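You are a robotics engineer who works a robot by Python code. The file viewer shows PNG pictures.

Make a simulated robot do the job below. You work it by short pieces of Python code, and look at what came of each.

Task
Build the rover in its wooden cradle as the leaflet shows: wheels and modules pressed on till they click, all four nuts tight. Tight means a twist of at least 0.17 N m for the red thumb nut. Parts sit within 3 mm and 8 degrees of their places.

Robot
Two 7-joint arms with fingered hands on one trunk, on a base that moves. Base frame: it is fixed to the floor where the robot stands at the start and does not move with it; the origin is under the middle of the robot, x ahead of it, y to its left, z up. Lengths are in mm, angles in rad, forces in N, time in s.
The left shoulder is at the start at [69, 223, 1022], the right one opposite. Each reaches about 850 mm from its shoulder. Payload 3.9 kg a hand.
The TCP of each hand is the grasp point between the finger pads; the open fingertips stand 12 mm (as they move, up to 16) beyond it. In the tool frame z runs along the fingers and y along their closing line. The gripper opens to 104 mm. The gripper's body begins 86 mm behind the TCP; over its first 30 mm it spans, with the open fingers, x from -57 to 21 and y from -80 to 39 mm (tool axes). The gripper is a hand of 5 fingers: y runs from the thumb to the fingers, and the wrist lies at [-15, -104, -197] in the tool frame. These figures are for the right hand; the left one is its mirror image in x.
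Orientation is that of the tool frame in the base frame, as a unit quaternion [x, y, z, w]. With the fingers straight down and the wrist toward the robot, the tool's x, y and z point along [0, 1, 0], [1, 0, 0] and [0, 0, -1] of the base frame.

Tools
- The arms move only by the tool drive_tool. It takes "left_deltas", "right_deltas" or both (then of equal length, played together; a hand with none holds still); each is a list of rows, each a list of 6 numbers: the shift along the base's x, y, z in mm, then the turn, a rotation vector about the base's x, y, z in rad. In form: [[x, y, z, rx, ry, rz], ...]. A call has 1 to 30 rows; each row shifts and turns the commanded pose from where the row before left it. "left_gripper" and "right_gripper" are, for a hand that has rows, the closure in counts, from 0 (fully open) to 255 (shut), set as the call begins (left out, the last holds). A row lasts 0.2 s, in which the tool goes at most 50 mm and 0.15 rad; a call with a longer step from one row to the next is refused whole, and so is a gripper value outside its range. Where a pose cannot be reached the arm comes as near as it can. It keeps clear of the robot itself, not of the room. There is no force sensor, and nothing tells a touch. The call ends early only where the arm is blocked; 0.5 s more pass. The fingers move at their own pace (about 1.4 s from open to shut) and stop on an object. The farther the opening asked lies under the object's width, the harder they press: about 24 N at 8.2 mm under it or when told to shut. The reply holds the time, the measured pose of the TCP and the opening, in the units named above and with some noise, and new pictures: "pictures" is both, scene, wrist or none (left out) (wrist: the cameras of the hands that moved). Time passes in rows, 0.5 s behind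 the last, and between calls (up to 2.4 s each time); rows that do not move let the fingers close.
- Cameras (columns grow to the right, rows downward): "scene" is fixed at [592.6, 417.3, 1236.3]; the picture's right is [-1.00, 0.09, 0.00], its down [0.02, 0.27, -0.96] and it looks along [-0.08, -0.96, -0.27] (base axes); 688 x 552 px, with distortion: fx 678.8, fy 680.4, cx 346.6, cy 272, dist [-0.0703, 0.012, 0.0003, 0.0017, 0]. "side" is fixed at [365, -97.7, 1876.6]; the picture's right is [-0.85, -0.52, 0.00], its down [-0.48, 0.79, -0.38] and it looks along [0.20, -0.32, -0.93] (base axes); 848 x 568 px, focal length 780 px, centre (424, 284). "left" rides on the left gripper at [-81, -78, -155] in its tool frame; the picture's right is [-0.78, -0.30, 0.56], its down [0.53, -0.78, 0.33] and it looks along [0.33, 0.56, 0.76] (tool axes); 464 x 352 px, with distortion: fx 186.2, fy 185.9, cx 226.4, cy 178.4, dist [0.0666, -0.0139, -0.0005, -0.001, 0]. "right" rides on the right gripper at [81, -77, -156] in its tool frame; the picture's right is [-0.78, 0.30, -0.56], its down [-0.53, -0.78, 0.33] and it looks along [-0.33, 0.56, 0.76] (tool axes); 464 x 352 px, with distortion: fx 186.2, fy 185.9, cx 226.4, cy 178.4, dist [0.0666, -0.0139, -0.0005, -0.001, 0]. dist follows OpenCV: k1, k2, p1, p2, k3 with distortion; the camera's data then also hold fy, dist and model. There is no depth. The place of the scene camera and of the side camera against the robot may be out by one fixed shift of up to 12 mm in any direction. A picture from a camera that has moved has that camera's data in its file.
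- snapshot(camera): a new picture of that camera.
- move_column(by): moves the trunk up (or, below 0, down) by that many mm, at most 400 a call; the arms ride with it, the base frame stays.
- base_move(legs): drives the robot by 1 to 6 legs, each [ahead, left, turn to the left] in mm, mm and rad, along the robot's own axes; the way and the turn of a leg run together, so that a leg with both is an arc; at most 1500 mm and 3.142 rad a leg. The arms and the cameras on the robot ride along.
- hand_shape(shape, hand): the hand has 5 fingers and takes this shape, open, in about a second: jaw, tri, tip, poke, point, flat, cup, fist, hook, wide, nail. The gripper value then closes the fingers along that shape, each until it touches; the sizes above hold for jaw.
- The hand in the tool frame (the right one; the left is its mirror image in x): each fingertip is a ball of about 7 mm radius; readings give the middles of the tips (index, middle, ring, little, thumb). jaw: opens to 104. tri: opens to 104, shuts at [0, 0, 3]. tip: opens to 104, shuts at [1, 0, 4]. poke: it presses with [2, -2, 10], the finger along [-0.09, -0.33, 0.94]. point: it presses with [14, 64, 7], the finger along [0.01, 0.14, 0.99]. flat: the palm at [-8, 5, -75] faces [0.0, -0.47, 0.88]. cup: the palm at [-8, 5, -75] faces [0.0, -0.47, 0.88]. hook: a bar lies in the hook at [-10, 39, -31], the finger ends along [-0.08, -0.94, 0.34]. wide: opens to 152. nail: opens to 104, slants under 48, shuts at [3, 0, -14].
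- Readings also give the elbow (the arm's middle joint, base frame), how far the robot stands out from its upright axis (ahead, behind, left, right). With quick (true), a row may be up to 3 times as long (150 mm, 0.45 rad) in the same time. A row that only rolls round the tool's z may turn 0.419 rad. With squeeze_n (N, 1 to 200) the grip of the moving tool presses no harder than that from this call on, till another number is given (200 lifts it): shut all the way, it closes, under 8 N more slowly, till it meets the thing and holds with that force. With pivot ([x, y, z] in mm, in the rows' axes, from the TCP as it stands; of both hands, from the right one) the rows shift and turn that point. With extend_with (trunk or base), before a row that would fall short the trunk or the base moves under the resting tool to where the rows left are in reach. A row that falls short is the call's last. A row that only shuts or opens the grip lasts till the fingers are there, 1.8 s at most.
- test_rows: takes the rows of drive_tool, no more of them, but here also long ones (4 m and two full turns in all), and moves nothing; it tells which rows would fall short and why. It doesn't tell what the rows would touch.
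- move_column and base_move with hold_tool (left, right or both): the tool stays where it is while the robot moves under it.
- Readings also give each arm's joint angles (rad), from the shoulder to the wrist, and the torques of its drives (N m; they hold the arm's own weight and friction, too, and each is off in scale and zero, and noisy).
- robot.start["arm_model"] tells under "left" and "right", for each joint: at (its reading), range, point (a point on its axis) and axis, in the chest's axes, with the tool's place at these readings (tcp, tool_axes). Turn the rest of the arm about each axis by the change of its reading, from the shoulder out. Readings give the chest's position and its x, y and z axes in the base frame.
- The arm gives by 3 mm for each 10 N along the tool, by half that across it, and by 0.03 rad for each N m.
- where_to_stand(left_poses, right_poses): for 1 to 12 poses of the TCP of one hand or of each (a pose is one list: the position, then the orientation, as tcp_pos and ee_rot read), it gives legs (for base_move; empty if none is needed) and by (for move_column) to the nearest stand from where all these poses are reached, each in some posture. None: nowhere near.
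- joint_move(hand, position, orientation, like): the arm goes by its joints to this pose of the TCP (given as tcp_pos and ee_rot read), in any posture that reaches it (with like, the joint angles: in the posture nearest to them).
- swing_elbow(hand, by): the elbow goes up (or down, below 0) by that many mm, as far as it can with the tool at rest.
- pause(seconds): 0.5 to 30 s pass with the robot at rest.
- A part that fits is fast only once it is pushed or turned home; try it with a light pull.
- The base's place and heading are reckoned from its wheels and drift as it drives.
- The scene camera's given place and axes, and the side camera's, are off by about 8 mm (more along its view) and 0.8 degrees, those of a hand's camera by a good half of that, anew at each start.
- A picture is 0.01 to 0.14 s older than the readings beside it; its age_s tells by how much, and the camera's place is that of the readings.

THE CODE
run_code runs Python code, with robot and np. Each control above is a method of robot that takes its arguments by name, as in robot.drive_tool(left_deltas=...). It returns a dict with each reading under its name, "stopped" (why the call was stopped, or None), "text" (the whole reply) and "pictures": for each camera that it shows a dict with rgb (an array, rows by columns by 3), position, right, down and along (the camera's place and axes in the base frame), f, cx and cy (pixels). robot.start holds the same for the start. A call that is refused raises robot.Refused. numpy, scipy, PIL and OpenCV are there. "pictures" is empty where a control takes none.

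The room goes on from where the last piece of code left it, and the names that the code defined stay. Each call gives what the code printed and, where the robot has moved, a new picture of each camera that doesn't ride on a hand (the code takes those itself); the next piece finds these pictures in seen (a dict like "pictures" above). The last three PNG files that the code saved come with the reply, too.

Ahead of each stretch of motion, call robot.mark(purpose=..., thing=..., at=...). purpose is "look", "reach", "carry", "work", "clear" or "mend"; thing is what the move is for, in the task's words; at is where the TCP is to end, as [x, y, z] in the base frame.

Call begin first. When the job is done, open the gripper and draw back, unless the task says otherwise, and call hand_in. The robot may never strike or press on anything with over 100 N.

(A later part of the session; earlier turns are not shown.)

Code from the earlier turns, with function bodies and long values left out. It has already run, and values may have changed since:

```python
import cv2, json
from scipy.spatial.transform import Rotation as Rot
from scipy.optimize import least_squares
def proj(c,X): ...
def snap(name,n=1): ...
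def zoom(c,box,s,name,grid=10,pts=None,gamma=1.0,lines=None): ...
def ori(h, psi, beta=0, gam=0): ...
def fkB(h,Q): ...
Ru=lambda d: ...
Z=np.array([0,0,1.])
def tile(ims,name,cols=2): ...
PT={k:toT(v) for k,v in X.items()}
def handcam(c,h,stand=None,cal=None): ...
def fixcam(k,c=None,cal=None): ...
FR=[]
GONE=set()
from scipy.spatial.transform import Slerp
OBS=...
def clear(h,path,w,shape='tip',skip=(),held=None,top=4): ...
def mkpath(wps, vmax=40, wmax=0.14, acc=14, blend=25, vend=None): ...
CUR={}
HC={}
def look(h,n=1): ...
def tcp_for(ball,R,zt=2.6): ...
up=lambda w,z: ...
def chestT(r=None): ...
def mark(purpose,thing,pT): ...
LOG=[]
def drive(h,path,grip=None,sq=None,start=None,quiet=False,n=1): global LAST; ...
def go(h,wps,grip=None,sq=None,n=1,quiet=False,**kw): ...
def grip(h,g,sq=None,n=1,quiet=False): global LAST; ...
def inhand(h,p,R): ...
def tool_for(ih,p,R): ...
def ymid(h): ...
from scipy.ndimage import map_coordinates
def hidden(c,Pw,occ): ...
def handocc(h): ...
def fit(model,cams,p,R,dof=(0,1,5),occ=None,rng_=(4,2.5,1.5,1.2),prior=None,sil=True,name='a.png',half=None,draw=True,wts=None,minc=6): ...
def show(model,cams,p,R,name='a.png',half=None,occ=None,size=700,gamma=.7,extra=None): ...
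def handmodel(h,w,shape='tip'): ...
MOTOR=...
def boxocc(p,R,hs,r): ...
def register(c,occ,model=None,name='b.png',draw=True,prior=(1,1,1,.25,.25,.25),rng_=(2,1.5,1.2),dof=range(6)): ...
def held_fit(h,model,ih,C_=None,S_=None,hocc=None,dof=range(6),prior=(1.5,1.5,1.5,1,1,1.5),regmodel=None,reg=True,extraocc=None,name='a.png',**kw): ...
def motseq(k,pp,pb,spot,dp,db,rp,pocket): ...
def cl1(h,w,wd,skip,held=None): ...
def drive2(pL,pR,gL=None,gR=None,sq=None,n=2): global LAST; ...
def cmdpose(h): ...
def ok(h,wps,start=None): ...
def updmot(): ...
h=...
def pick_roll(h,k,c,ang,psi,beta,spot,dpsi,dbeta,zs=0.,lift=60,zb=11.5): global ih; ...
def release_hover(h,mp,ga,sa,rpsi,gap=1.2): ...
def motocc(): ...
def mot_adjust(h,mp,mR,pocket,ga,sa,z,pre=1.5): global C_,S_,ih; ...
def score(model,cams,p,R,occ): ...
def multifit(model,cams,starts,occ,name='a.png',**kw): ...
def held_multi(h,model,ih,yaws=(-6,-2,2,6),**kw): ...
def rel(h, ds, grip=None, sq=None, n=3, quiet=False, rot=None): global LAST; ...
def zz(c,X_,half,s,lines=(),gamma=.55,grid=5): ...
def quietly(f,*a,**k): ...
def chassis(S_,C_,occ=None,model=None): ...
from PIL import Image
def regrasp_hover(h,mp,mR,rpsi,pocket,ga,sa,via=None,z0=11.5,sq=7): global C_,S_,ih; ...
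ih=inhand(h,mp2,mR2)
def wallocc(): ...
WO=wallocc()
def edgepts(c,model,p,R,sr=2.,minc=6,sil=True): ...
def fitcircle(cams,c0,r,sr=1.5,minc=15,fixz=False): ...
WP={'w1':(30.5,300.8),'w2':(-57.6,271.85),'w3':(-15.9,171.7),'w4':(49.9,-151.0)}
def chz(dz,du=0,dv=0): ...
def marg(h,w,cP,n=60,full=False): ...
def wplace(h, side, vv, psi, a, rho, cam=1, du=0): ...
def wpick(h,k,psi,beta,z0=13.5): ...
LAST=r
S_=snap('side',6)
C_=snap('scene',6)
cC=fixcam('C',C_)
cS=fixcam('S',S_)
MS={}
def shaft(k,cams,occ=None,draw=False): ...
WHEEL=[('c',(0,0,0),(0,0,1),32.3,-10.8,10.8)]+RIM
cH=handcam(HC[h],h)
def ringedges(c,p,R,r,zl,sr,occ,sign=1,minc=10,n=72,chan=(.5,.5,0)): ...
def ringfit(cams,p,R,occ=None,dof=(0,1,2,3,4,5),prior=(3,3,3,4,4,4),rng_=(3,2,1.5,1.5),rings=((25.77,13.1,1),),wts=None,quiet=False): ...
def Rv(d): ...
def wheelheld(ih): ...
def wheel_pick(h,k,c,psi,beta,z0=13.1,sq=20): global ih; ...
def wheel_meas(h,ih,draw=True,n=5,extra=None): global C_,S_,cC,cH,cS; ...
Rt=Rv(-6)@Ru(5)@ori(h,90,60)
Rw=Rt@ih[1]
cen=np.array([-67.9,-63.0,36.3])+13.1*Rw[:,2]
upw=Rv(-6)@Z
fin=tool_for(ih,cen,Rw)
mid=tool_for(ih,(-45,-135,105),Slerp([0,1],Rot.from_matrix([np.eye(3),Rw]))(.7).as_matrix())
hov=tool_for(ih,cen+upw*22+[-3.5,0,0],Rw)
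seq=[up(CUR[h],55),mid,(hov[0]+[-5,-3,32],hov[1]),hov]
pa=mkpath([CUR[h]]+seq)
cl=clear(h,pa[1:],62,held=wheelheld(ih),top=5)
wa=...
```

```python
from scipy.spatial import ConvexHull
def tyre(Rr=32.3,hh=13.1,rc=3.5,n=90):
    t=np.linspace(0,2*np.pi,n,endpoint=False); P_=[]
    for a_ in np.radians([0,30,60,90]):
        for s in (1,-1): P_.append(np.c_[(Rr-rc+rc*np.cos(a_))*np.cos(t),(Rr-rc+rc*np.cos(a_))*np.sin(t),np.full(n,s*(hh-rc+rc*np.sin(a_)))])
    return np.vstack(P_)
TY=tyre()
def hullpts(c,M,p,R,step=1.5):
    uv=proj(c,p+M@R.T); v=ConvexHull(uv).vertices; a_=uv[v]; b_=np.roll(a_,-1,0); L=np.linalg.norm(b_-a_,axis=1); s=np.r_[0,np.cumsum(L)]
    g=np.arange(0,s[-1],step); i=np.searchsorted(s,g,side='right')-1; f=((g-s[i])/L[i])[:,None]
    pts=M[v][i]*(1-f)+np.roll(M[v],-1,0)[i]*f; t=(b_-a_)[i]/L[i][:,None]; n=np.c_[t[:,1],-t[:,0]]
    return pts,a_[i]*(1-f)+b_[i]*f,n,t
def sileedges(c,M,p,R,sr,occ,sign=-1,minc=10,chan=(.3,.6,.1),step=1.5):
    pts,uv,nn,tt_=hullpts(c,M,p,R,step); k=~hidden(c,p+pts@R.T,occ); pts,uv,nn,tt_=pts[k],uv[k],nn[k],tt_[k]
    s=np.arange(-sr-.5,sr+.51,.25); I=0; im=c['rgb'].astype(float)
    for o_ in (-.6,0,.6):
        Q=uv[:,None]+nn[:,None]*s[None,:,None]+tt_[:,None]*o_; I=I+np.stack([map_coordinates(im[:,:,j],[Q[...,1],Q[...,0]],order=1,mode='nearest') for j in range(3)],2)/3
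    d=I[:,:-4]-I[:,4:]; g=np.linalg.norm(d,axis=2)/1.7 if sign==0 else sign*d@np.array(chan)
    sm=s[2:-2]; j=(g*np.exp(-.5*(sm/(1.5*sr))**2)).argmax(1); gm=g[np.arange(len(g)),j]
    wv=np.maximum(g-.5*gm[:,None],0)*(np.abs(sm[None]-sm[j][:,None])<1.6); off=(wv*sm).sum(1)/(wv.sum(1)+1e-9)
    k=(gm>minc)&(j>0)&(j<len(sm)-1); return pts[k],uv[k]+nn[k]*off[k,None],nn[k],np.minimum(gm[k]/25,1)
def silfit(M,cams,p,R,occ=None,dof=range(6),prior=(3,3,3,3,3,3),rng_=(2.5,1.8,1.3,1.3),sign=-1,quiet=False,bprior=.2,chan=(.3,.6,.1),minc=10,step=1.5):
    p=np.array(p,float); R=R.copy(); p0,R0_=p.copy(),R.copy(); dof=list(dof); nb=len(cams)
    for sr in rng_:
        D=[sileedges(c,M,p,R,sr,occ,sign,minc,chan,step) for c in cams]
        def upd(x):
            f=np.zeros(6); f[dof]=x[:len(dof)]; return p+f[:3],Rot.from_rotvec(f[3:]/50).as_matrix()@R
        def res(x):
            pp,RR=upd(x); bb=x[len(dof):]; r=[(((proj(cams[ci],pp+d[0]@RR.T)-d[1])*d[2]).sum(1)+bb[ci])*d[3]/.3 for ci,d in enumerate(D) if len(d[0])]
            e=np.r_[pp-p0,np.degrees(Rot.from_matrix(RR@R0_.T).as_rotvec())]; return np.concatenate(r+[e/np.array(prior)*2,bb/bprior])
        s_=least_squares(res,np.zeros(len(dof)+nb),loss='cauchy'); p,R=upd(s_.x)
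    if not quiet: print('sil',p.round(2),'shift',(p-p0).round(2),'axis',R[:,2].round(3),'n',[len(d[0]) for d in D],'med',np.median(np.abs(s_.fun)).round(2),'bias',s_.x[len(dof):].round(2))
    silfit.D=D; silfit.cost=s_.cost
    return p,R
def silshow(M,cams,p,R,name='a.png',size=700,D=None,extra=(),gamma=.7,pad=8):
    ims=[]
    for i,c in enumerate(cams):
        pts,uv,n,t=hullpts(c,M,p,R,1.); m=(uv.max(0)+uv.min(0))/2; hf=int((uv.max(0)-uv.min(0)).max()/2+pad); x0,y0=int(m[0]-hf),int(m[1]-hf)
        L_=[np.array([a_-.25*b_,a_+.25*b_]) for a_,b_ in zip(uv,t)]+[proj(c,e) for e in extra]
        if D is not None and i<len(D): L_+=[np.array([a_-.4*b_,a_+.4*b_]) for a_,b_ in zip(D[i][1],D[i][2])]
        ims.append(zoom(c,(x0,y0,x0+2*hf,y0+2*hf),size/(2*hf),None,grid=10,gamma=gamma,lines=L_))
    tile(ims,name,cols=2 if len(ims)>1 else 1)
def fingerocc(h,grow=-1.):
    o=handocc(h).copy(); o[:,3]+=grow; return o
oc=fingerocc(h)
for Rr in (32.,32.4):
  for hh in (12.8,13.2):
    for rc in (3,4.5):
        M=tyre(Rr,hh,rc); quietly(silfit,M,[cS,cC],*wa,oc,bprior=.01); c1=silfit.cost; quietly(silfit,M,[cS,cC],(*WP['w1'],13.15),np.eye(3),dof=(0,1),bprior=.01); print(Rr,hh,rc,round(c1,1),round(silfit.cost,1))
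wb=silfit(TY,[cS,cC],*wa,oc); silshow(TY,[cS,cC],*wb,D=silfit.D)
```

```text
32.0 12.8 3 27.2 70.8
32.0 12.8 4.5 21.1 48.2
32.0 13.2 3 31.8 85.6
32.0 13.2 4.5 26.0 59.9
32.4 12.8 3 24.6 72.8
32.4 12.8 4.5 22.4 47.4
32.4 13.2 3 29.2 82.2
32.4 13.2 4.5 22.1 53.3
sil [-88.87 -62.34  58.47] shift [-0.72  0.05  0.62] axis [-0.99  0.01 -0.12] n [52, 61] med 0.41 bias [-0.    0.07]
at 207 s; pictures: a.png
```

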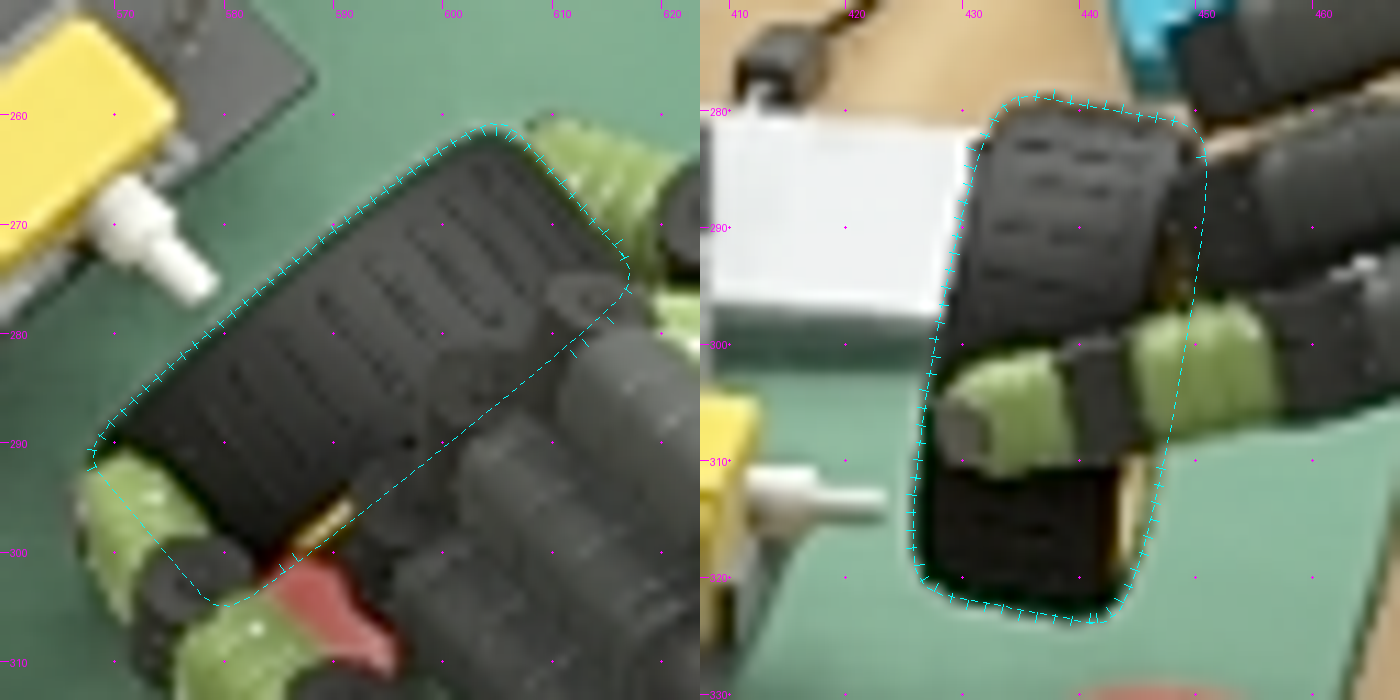

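```python
TY=tyre(32.4,13.,4.5)
def wheel_meas(h,ih,n=5,extra=None,tip=None,ring=True):
    global S_,C_,cS,cC,cH
    S_=snap('side',n); C_=snap('scene',n); look(h,n); cS=fixcam('S',S_); cC=fixcam('C',C_); cH=handcam(HC[h],h)
    p=CUR[h][0]+CUR[h][1]@ih[0]; R=CUR[h][1]@ih[1]; print('pred',p.round(2),R[:,2].round(3)); oc=fingerocc(h)
    if extra is not None: oc=np.vstack([oc,extra])
    a_=ringfit([cH],p,R,handocc(h),prior=(2,2,2,3,3,3)) if ring else (p,R)
    b_=silfit(TY,[cS,cC],*a_,oc); silshow(TY,[cS,cC,cH],*b_,D=silfit.D,pad=14)
    print('mouth',(b_[0]-13*b_[1][:,2]).round(2),'torq',LAST[h+'_joint torques'])
    return a_,b_
wb=silfit(TY,[cS,cC],*wa,oc)
ih=inhand(h,(wb[0]*2+wa[0])/3,wb[1])
cen=np.array([-67.8,-63.0,36.3])+13*wb[1][:,2]
fin=tool_for(ih,cen,wb[1]); w1=tool_for(ih,cen+Rv(-6.7)@Z*16,wb[1]); print(fin[0]-CUR[h][0])
go(h,[w1,fin],acc=6,blend=4)
wa,wb=wheel_meas(h,ih)
```

```text
sil [-88.71 -62.27  58.43] shift [-0.57  0.13  0.59] axis [-0.99  0.01 -0.12] n [48, 63] med 0.37 bias [-0.04  0.08]
[  7.82  -0.5  -23.48]
right t 208.3 at [-82.  -63.4  35.8] err [ 0.1  -0.55 -1.24] [ 0.06  0.03 -0.06] w 54.4 idx [ 0.4 36.3  3.6] th [  0.4 -36.    2.4] q [ 0.01  0.76 -0.91  2.17 -0.48 -0.41 -0.26]
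pred [-80.6  -63.36  33.51] [-0.99  0.02 -0.12]
ring [-80.53 -63.56  33.76] shift [ 0.07 -0.2   0.25] axis [-0.99  0.01 -0.13] n [(0, 35)] med 0.28 bias [0.]
sil [-80.87 -63.64  34.24] shift [-0.34 -0.07  0.48] axis [-0.99  0.02 -0.11] n [47, 49] med 0.28 bias [0.04 0.08]
mouth [-67.95 -63.88  35.67] torq [3.65, 4.13, 3.14, 7.78, -0.34, 0.41, -0.07]
at 208 s; pictures: scene, side, a.png
```

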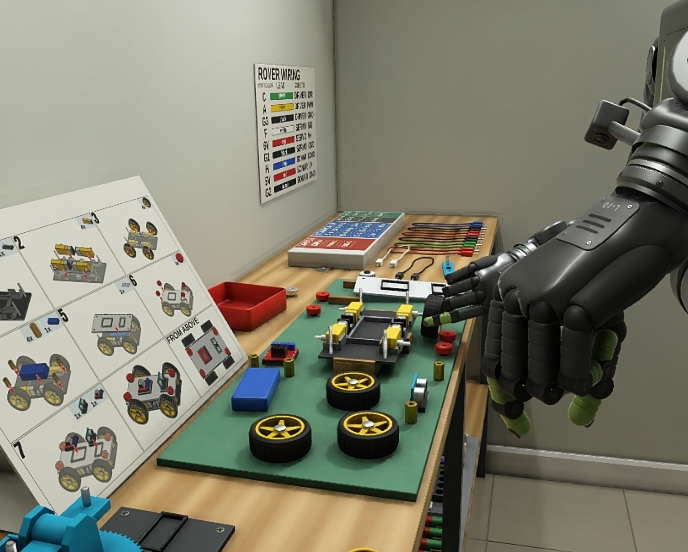

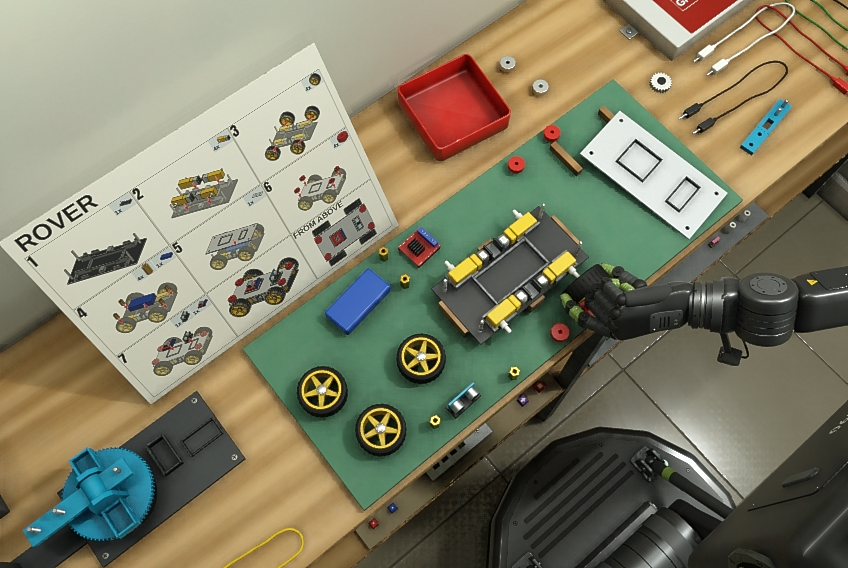

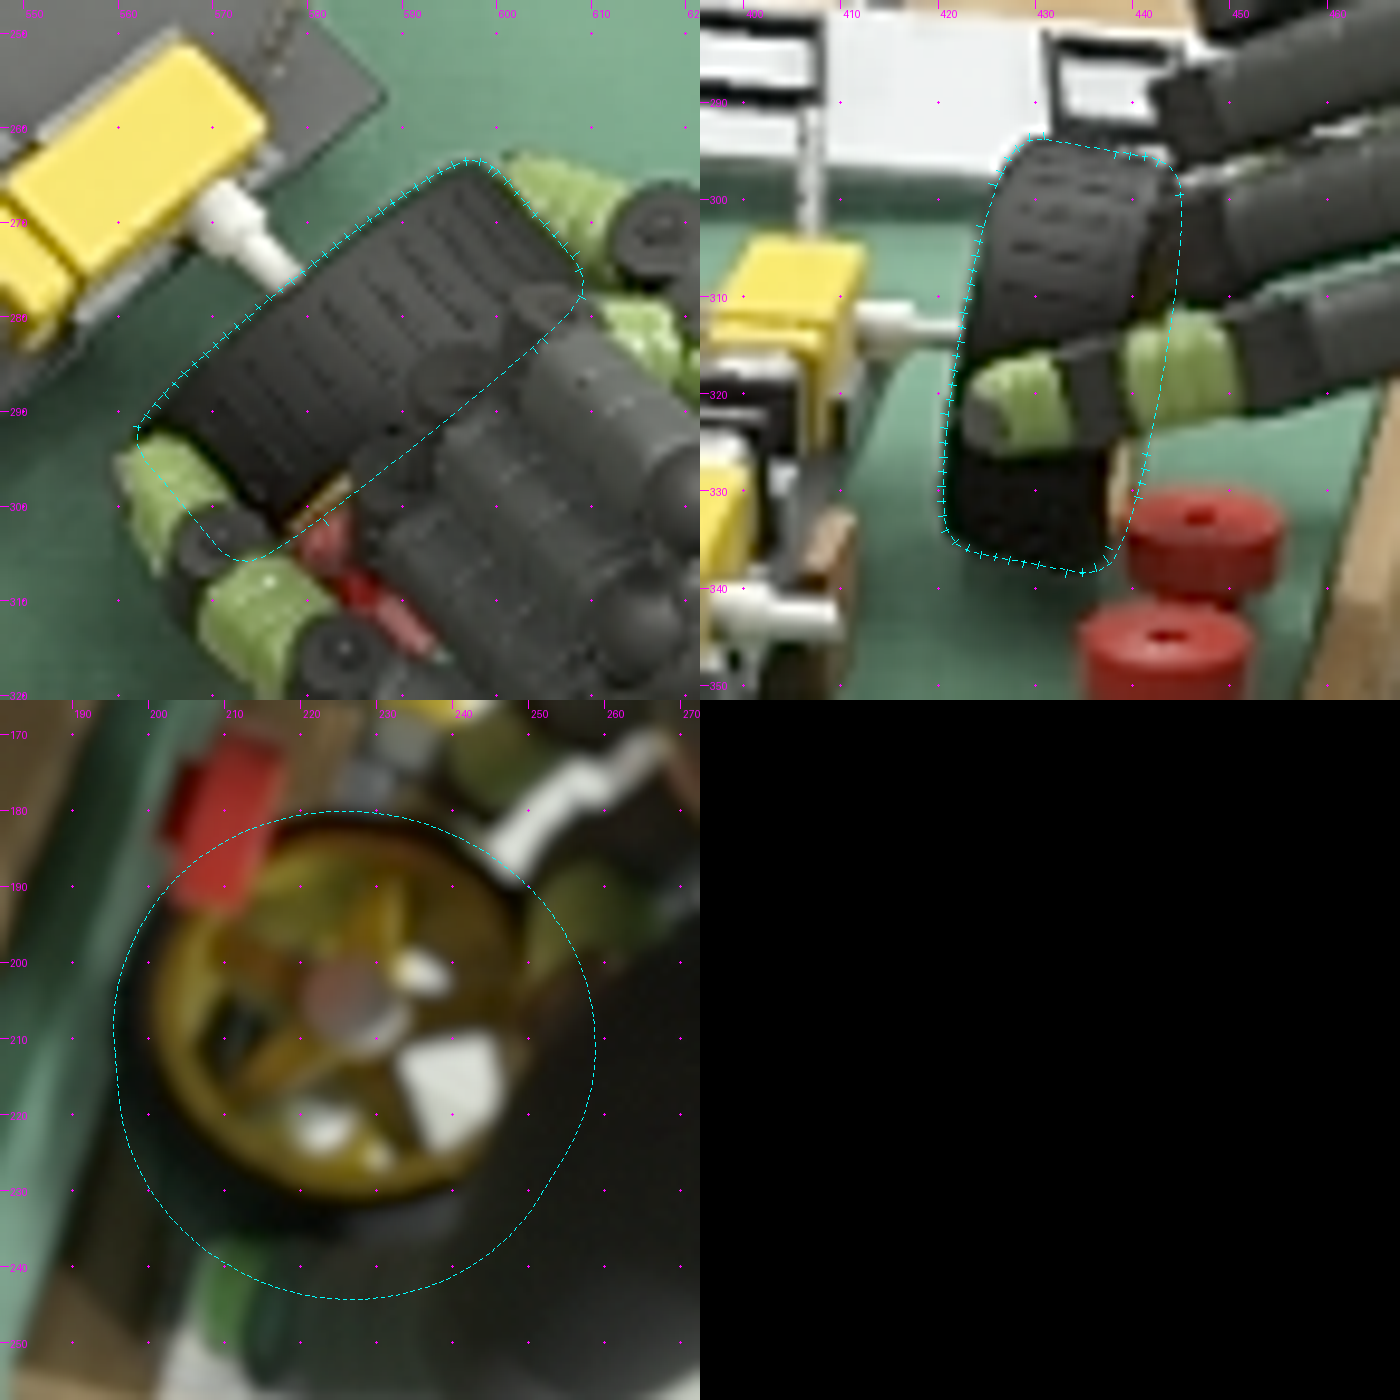

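```python
ih=inhand(h,*wb); R0w=wb[1]
def wpose(mouth,Rw): return tool_for(ih,np.array(mouth,float)+13*Rw[:,2],Rw)
def toaxis(Rw,ax,f=1.):
    c=np.cross(Rw[:,2],ax); return Rot.from_rotvec(f*c/np.linalg.norm(c)*np.arcsin(np.linalg.norm(c))).as_matrix()@Rw
ax=np.array([-1,0,0.])
pa=[wpose((-67.6,-63,36.3),R0w),wpose((-66,-63,36.3),R0w),wpose((-64,-63,36.3),toaxis(R0w,ax,.1)),wpose((-61.8,-63,36.3),toaxis(R0w,ax,.3))]
mark('work','wheel',wpose((-56,-63,36.3),toaxis(R0w,ax))[0]); drive(h,pa)
wa,wb=wheel_meas(h,ih)
```

```text
right t 209.6 at [-76.4 -61.4  37.8] err [-0.58  1.12  0.93] [-0.03  0.21  0.22] w 54.4 idx [ 0.4 36.3  3.6] th [ -0.7 -36.3   3. ] q [ 0.09  0.79 -0.96  2.18 -0.39 -0.44 -0.26]
pred [-75.35 -61.71  36.22] [-1.    0.01 -0.07]
ring [-75.46 -61.95  36.49] shift [-0.12 -0.24  0.27] axis [-0.99 -0.   -0.11] n [(0, 38)] med 0.35 bias [0.03]
sil [-74.82 -62.61  37.14] shift [ 0.64 -0.66  0.65] axis [-1.   -0.01 -0.08] n [36, 46] med 0.36 bias [-0.01  0.08]
mouth [-61.87 -62.51  38.22] torq [3.88, 4.13, 3.85, 7.41, -0.53, 0.55, -0.03]
at 210 s; pictures: scene, side, a.png
```

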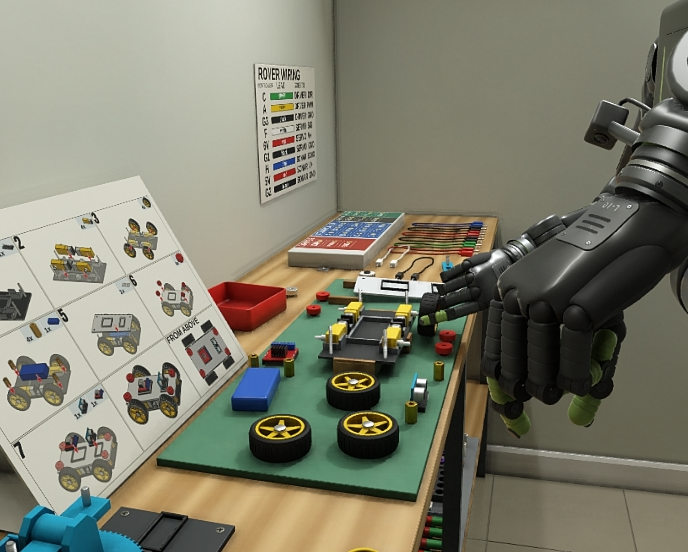

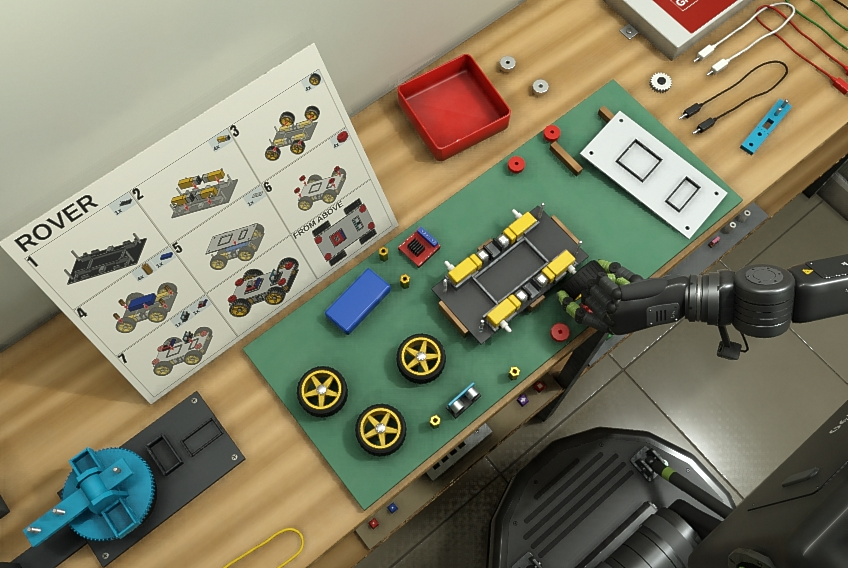

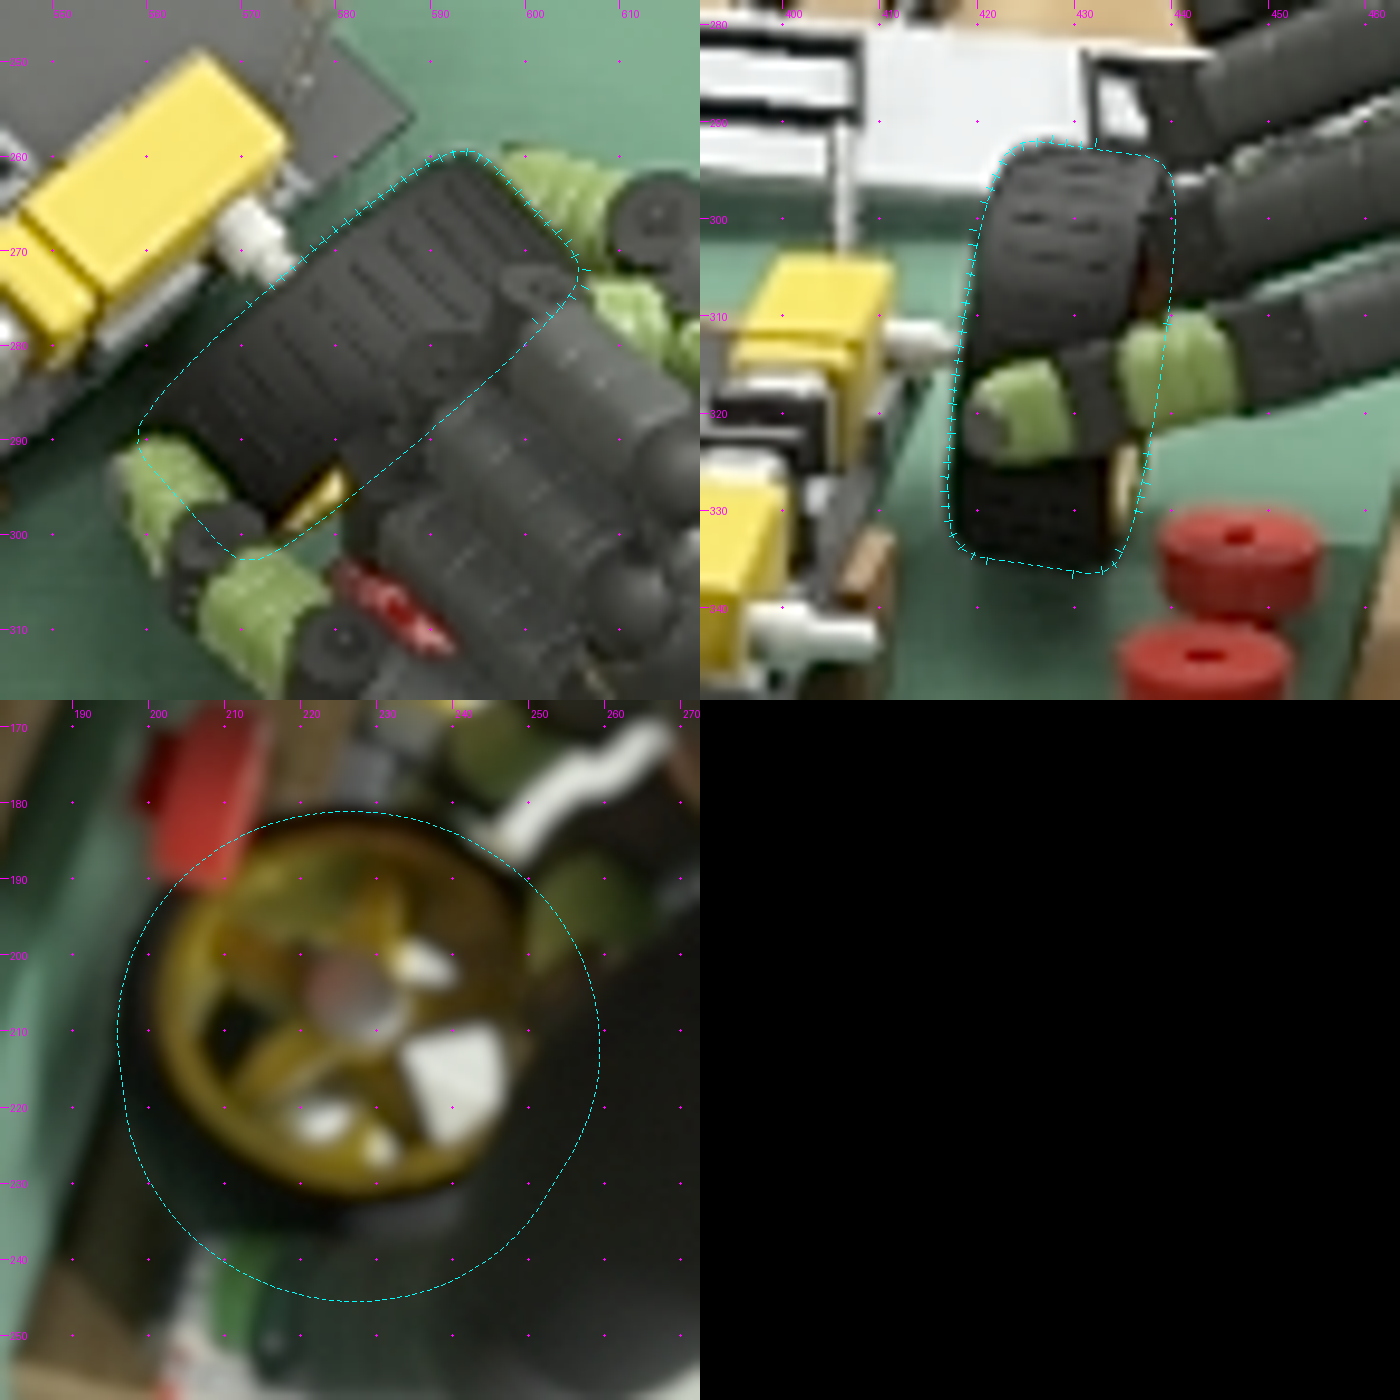

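```python
ih=inhand(h,*wb); R0w=wb[1]
pa=[wpose((-61.5,-62.8,37),toaxis(R0w,ax,.4)),wpose((-60,-63,36.4),toaxis(R0w,ax,.8)),wpose((-58,-63,36.2),toaxis(R0w,ax)),wpose((-55.5,-63,36.2),toaxis(R0w,ax)),wpose((-53,-63,36.2),toaxis(R0w,ax))]
drive(h,pa)
wa,wb=wheel_meas(h,ih); CHP=chassis(S_,C_,np.vstack([handocc(h),boxocc(*wb,(33,33,13),10)]))
```

```text
right t 211.0 at [-71.7 -59.9  38.1] err [-4.21  1.93  1.15] [0.18 0.28 0.19] w 54.5 idx [-0.1 34.9  4.6] th [  2.1 -36.5   2.9] q [ 0.2   0.81 -1.02  2.19 -0.23 -0.51 -0.28]
pred [-70.21 -61.06  37.34] [-1.   -0.    0.01]
ring [-70.9  -60.01  34.9 ] shift [-0.69  1.05 -2.44] axis [-1.   -0.01 -0.04] n [(0, 43)] med 0.33 bias [0.04]
sil [-74.08 -61.72  35.77] shift [-3.18 -1.71  0.87] axis [-1.    0.02 -0.03] n [29, 49] med 0.39 bias [0.07 0.06]
mouth [-61.09 -61.99  36.12] torq [8.86, 4.62, 6.77, 3.75, -1.1, -0.06, -0.31]
chassis [0.31 0.11 0.  ] 1.09 base [-0.28 -0.03  0.  ]
at 211 s; pictures: scene, side, a.png
```

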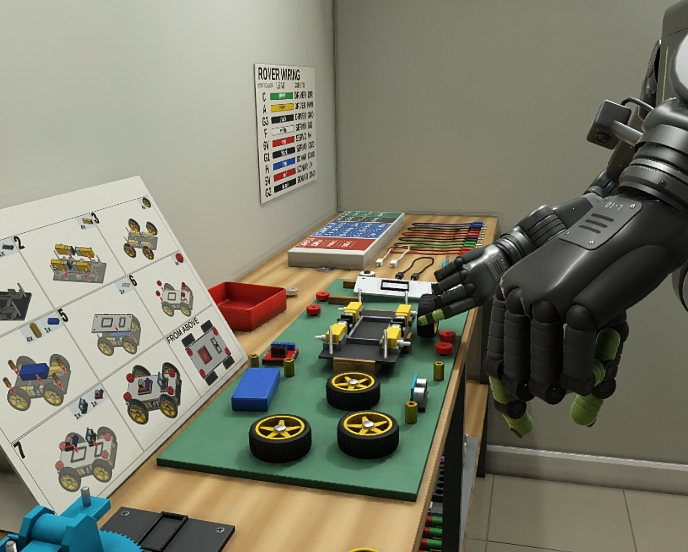

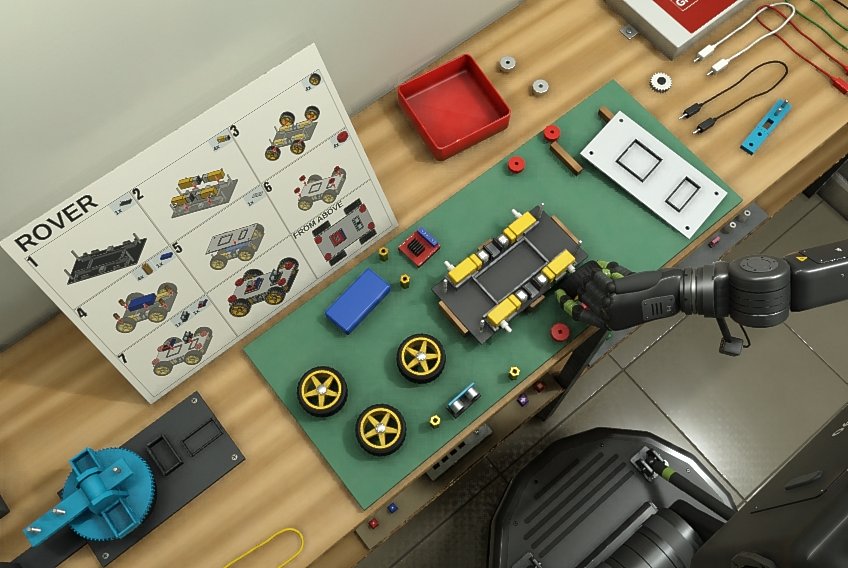

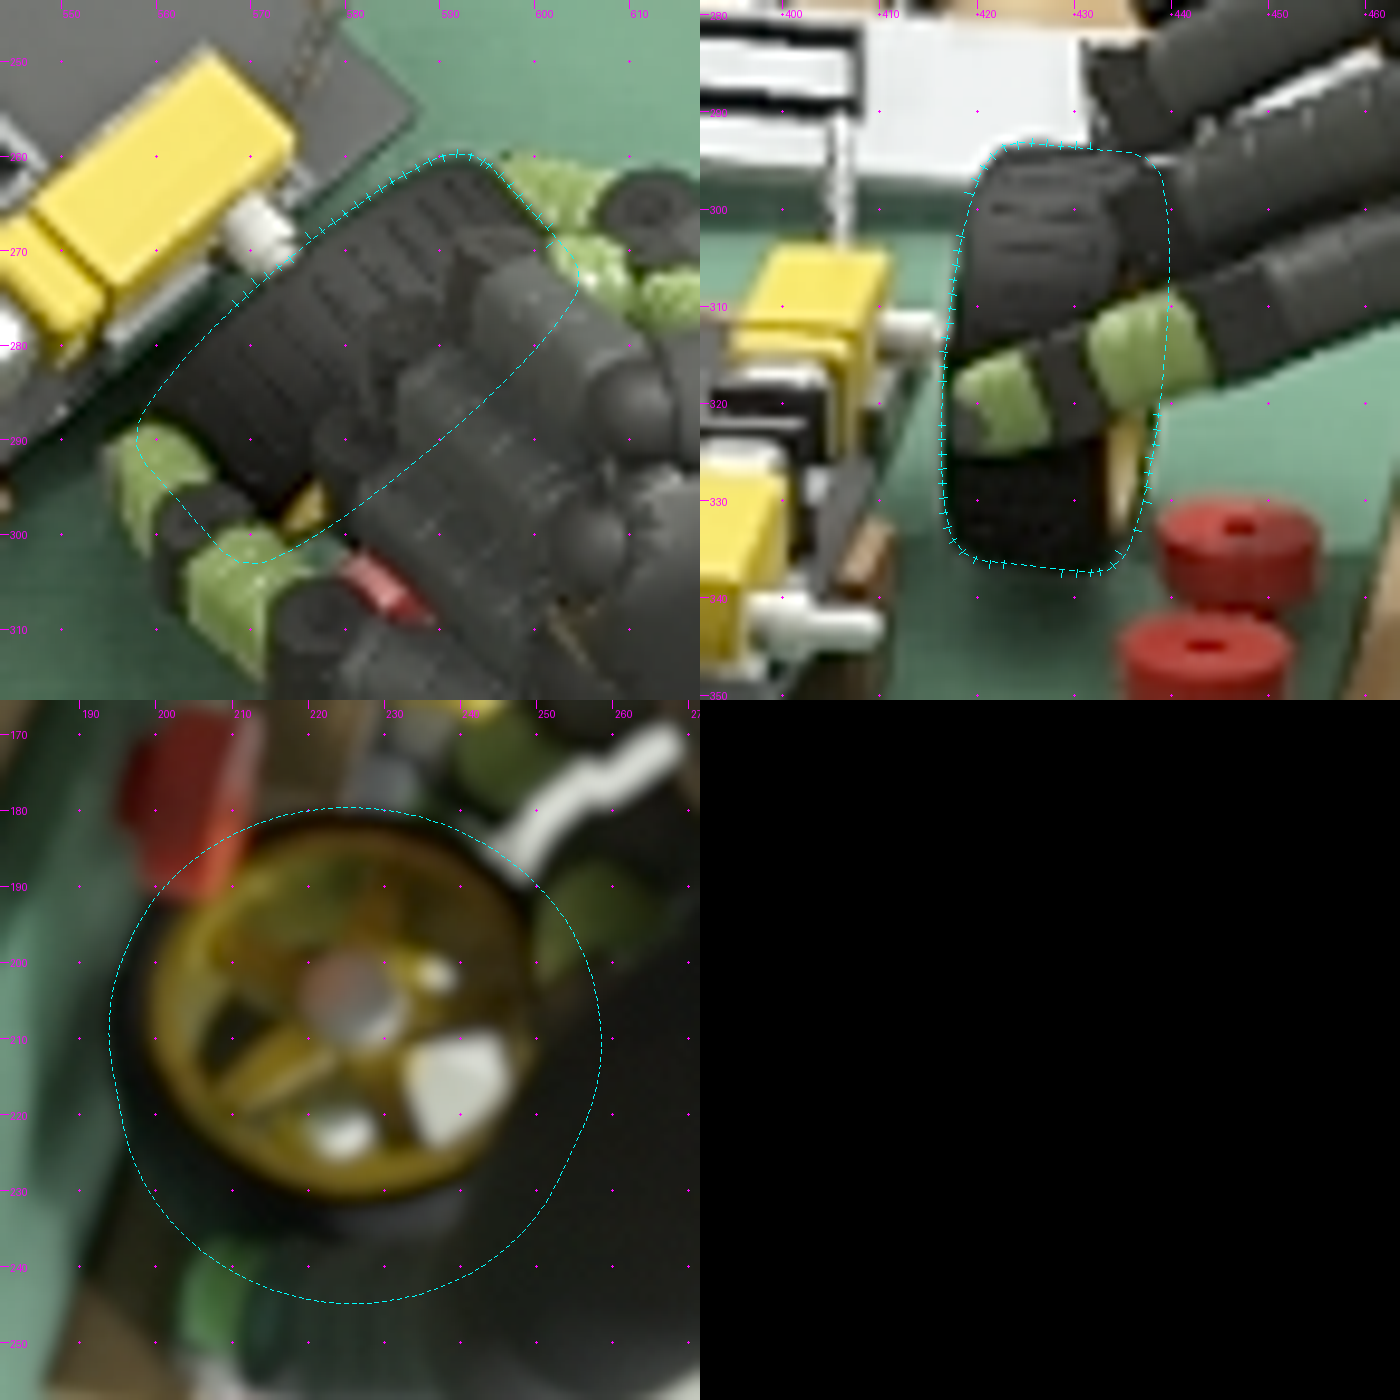

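```python
def force(h,r,r0):
    q=np.array(r[h+'_joint angles']); cp,cR=chestT(r); pp,RR,ps,axs=fkB(h,q[None]); J=np.cross(axs[0],pp[0]-ps[0])/1000
    dt=np.array(r[h+'_joint torques'])-np.array(r0[h+'_joint torques']); w=np.array([1,1,1,1,3,3,4.])
    F=np.linalg.lstsq(J*w[:,None],dt*w,rcond=None)[0]; return (cR@F).round(1),(dt-J@F).round(2)
for l in LOG[-3:]: print(force(h,l[3],LOG[-3][3]))
# leaflet rectified
e1=np.array([0,-1.,0]); e2=np.array([.5,0,.866]); o=PT['lf8']
def leaf(c,x0,x1,y0,y1,s):
    xs=x0+(np.arange(int((x1-x0)*s))+.5)/s; ys=y1-(np.arange(int((y1-y0)*s))+.5)/s; X,Y=np.meshgrid(xs,ys)
    uv=proj(c,o+X.ravel()[:,None]*e1+Y.ravel()[:,None]*e2).astype(np.float32); return Image.fromarray(cv2.remap(c['rgb'],uv[:,0].reshape(X.shape),uv[:,1].reshape(X.shape),cv2.INTER_LANCZOS4))
S8=fixcam('S',snap('side',16)); C8=fixcam('C',snap('scene',16))
print([(i,f[0],f[2],np.linalg.norm(handcam(f[1],f[0],f[2])['position']-o).round()) for i,f in enumerate(FR)])
tile([leaf(S8,-60,70,-40,50,9),leaf(C8,-60,70,-40,50,9)],'a.png',cols=1)
```

```text
(array([0., 0., 0.]), array([0., 0., 0., 0., 0., 0., 0.]))
(array([1.5, 0.5, 0. ]), array([-0.3 ,  0.18,  0.29, -0.31, -0.1 ,  0.14,  0.07]))
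(array([17.4,  4.5, -5.1]), array([ 0.84,  1.  , -0.4 , -0.32,  0.16,  0.22,  0.02]))
[(0, 'left', 'st0', np.float64(644.0)), (1, 'left', 'st0', np.float64(739.0)), (2, 'right', 'st0', np.float64(680.0)), (3, 'right', 'st0', np.float64(790.0)), (4, 'left', 'st1', np.float64(660.0)), (5, 'right', 'st1', np.float64(850.0)), (6, 'left', 'st1', np.float64(317.0)), (7, 'left', 'st1', np.float64(257.0)), (8, 'left', 'st1', np.float64(196.0)), (9, 'left', 'st1', np.float64(393.0)), (10, 'left', 'st1', np.float64(345.0)), (11, 'right', 'st1', np.float64(772.0))]
at 211 s; pictures: a.png
```

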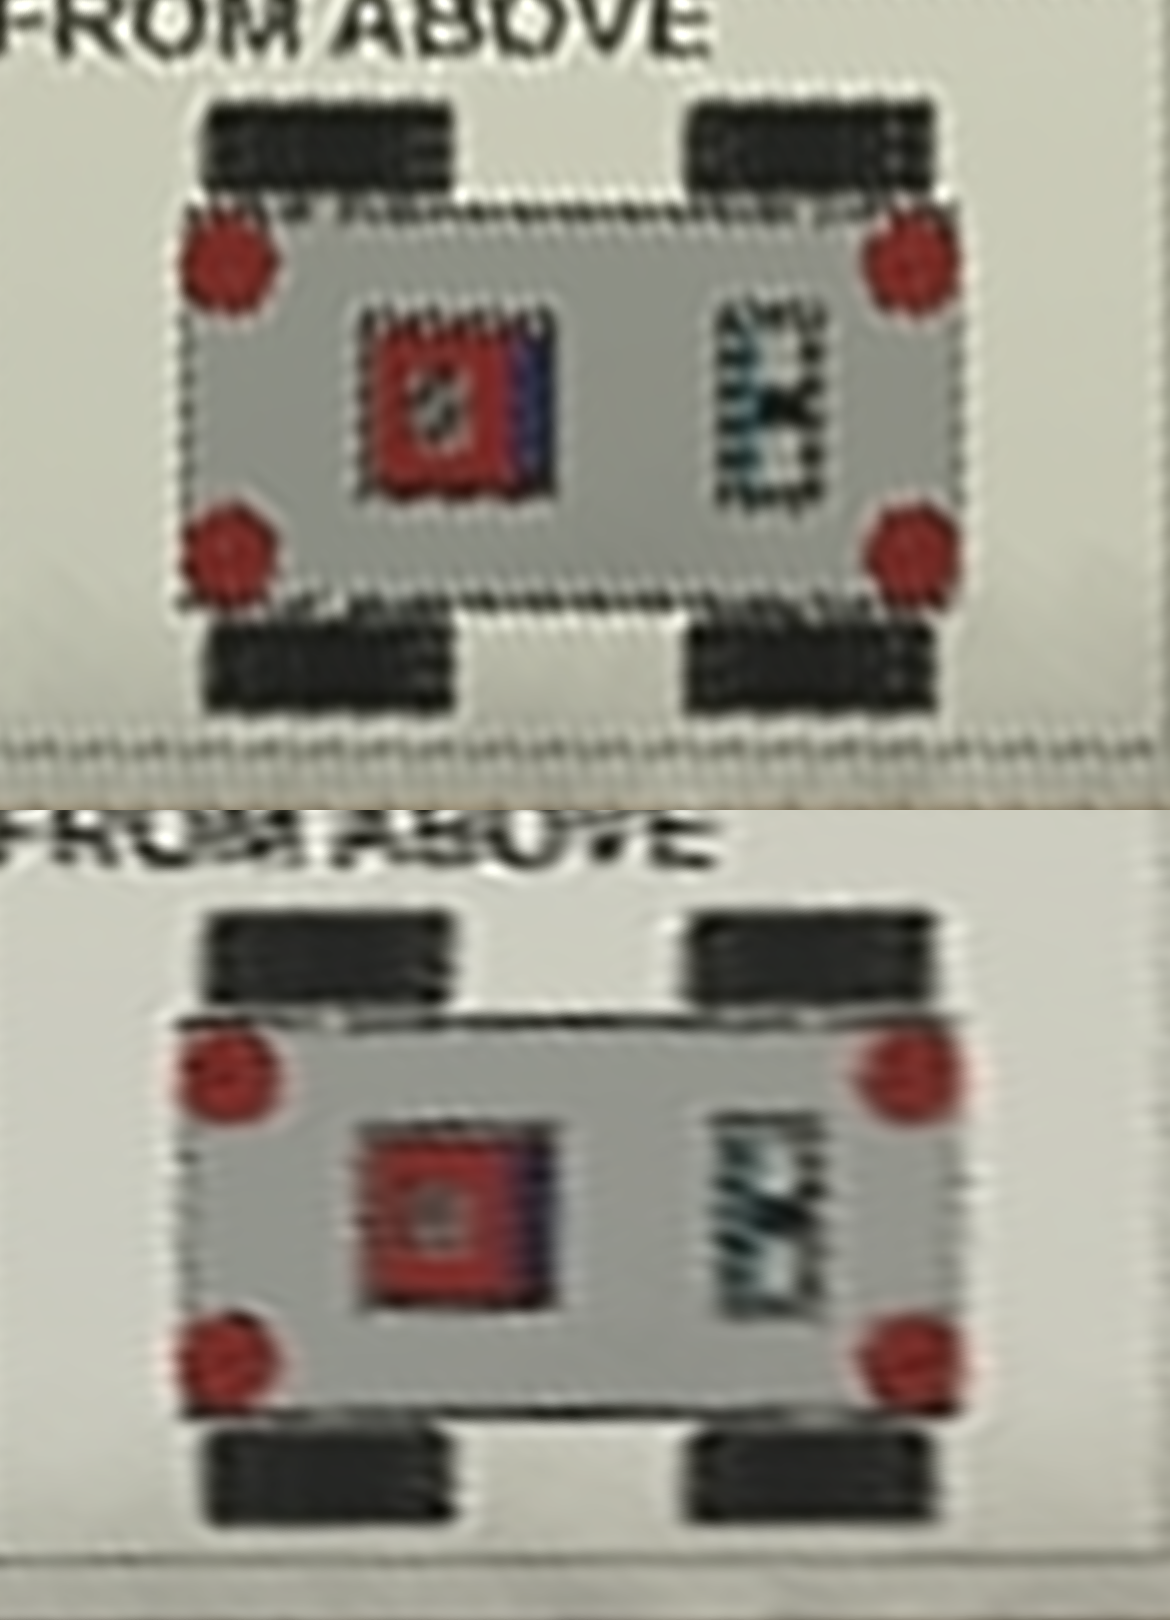

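```python
S_=snap('side',12); C_=snap('scene',12); look(h,12); cS=fixcam('S',S_); cC=fixcam('C',C_); cH=handcam(HC[h],h)
woc=boxocc(*wb,(30,30,12),5); woc=woc[np.linalg.norm(np.cross(woc[:,:3]-wb[0],wb[1][:,2]),axis=1)<28]
pm,Rm=fit(MOTOR,[cC,cS],MS['Mnr'][0]+[1.8,0,0],MS['Mnr'][1],dof=range(6),occ=np.vstack([handocc(h),WO,woc]),rng_=(2,1.5,1.2,1.2),sil=False,prior=(3,3,3,4,4,5),name='b.png')
print('tip',(pm+Rm@[21.3,0,27.3]).round(2),Rm[:,2].round(3))
wb=silfit(TY,[cS,cC],*wb,fingerocc(h)); print('hub face',(wb[0]-10*wb[1][:,2]).round(2))
ax_=np.array([wb[0]+13*wb[1][:,2],wb[0]-32*wb[1][:,2]])
tile([zz(cS,(-58,-62,40),30,11.5,[ax_],grid=0),zz(cC,(-60,-62,36),26,13,[ax_],grid=0),zz(cH,wb[0],38,9,[ax_],grid=0,gamma=.45)],'a.png')
```

```text
fit [-37.25 -41.86  35.72] shift [ 0.4  -0.18  0.11] rot [0.39 0.18 0.98] n [175, 212] med 0.6
tip [-64.14 -63.68  35.94] [-1.   -0.02 -0.01]
sil [-74.08 -61.76  35.76] shift [-0.   -0.04 -0.01] axis [-1.    0.02 -0.03] n [29, 49] med 0.3 bias [0.05 0.05]
hub face [-64.09 -61.99  36.03]
at 211 s; pictures: b.png, a.png
```

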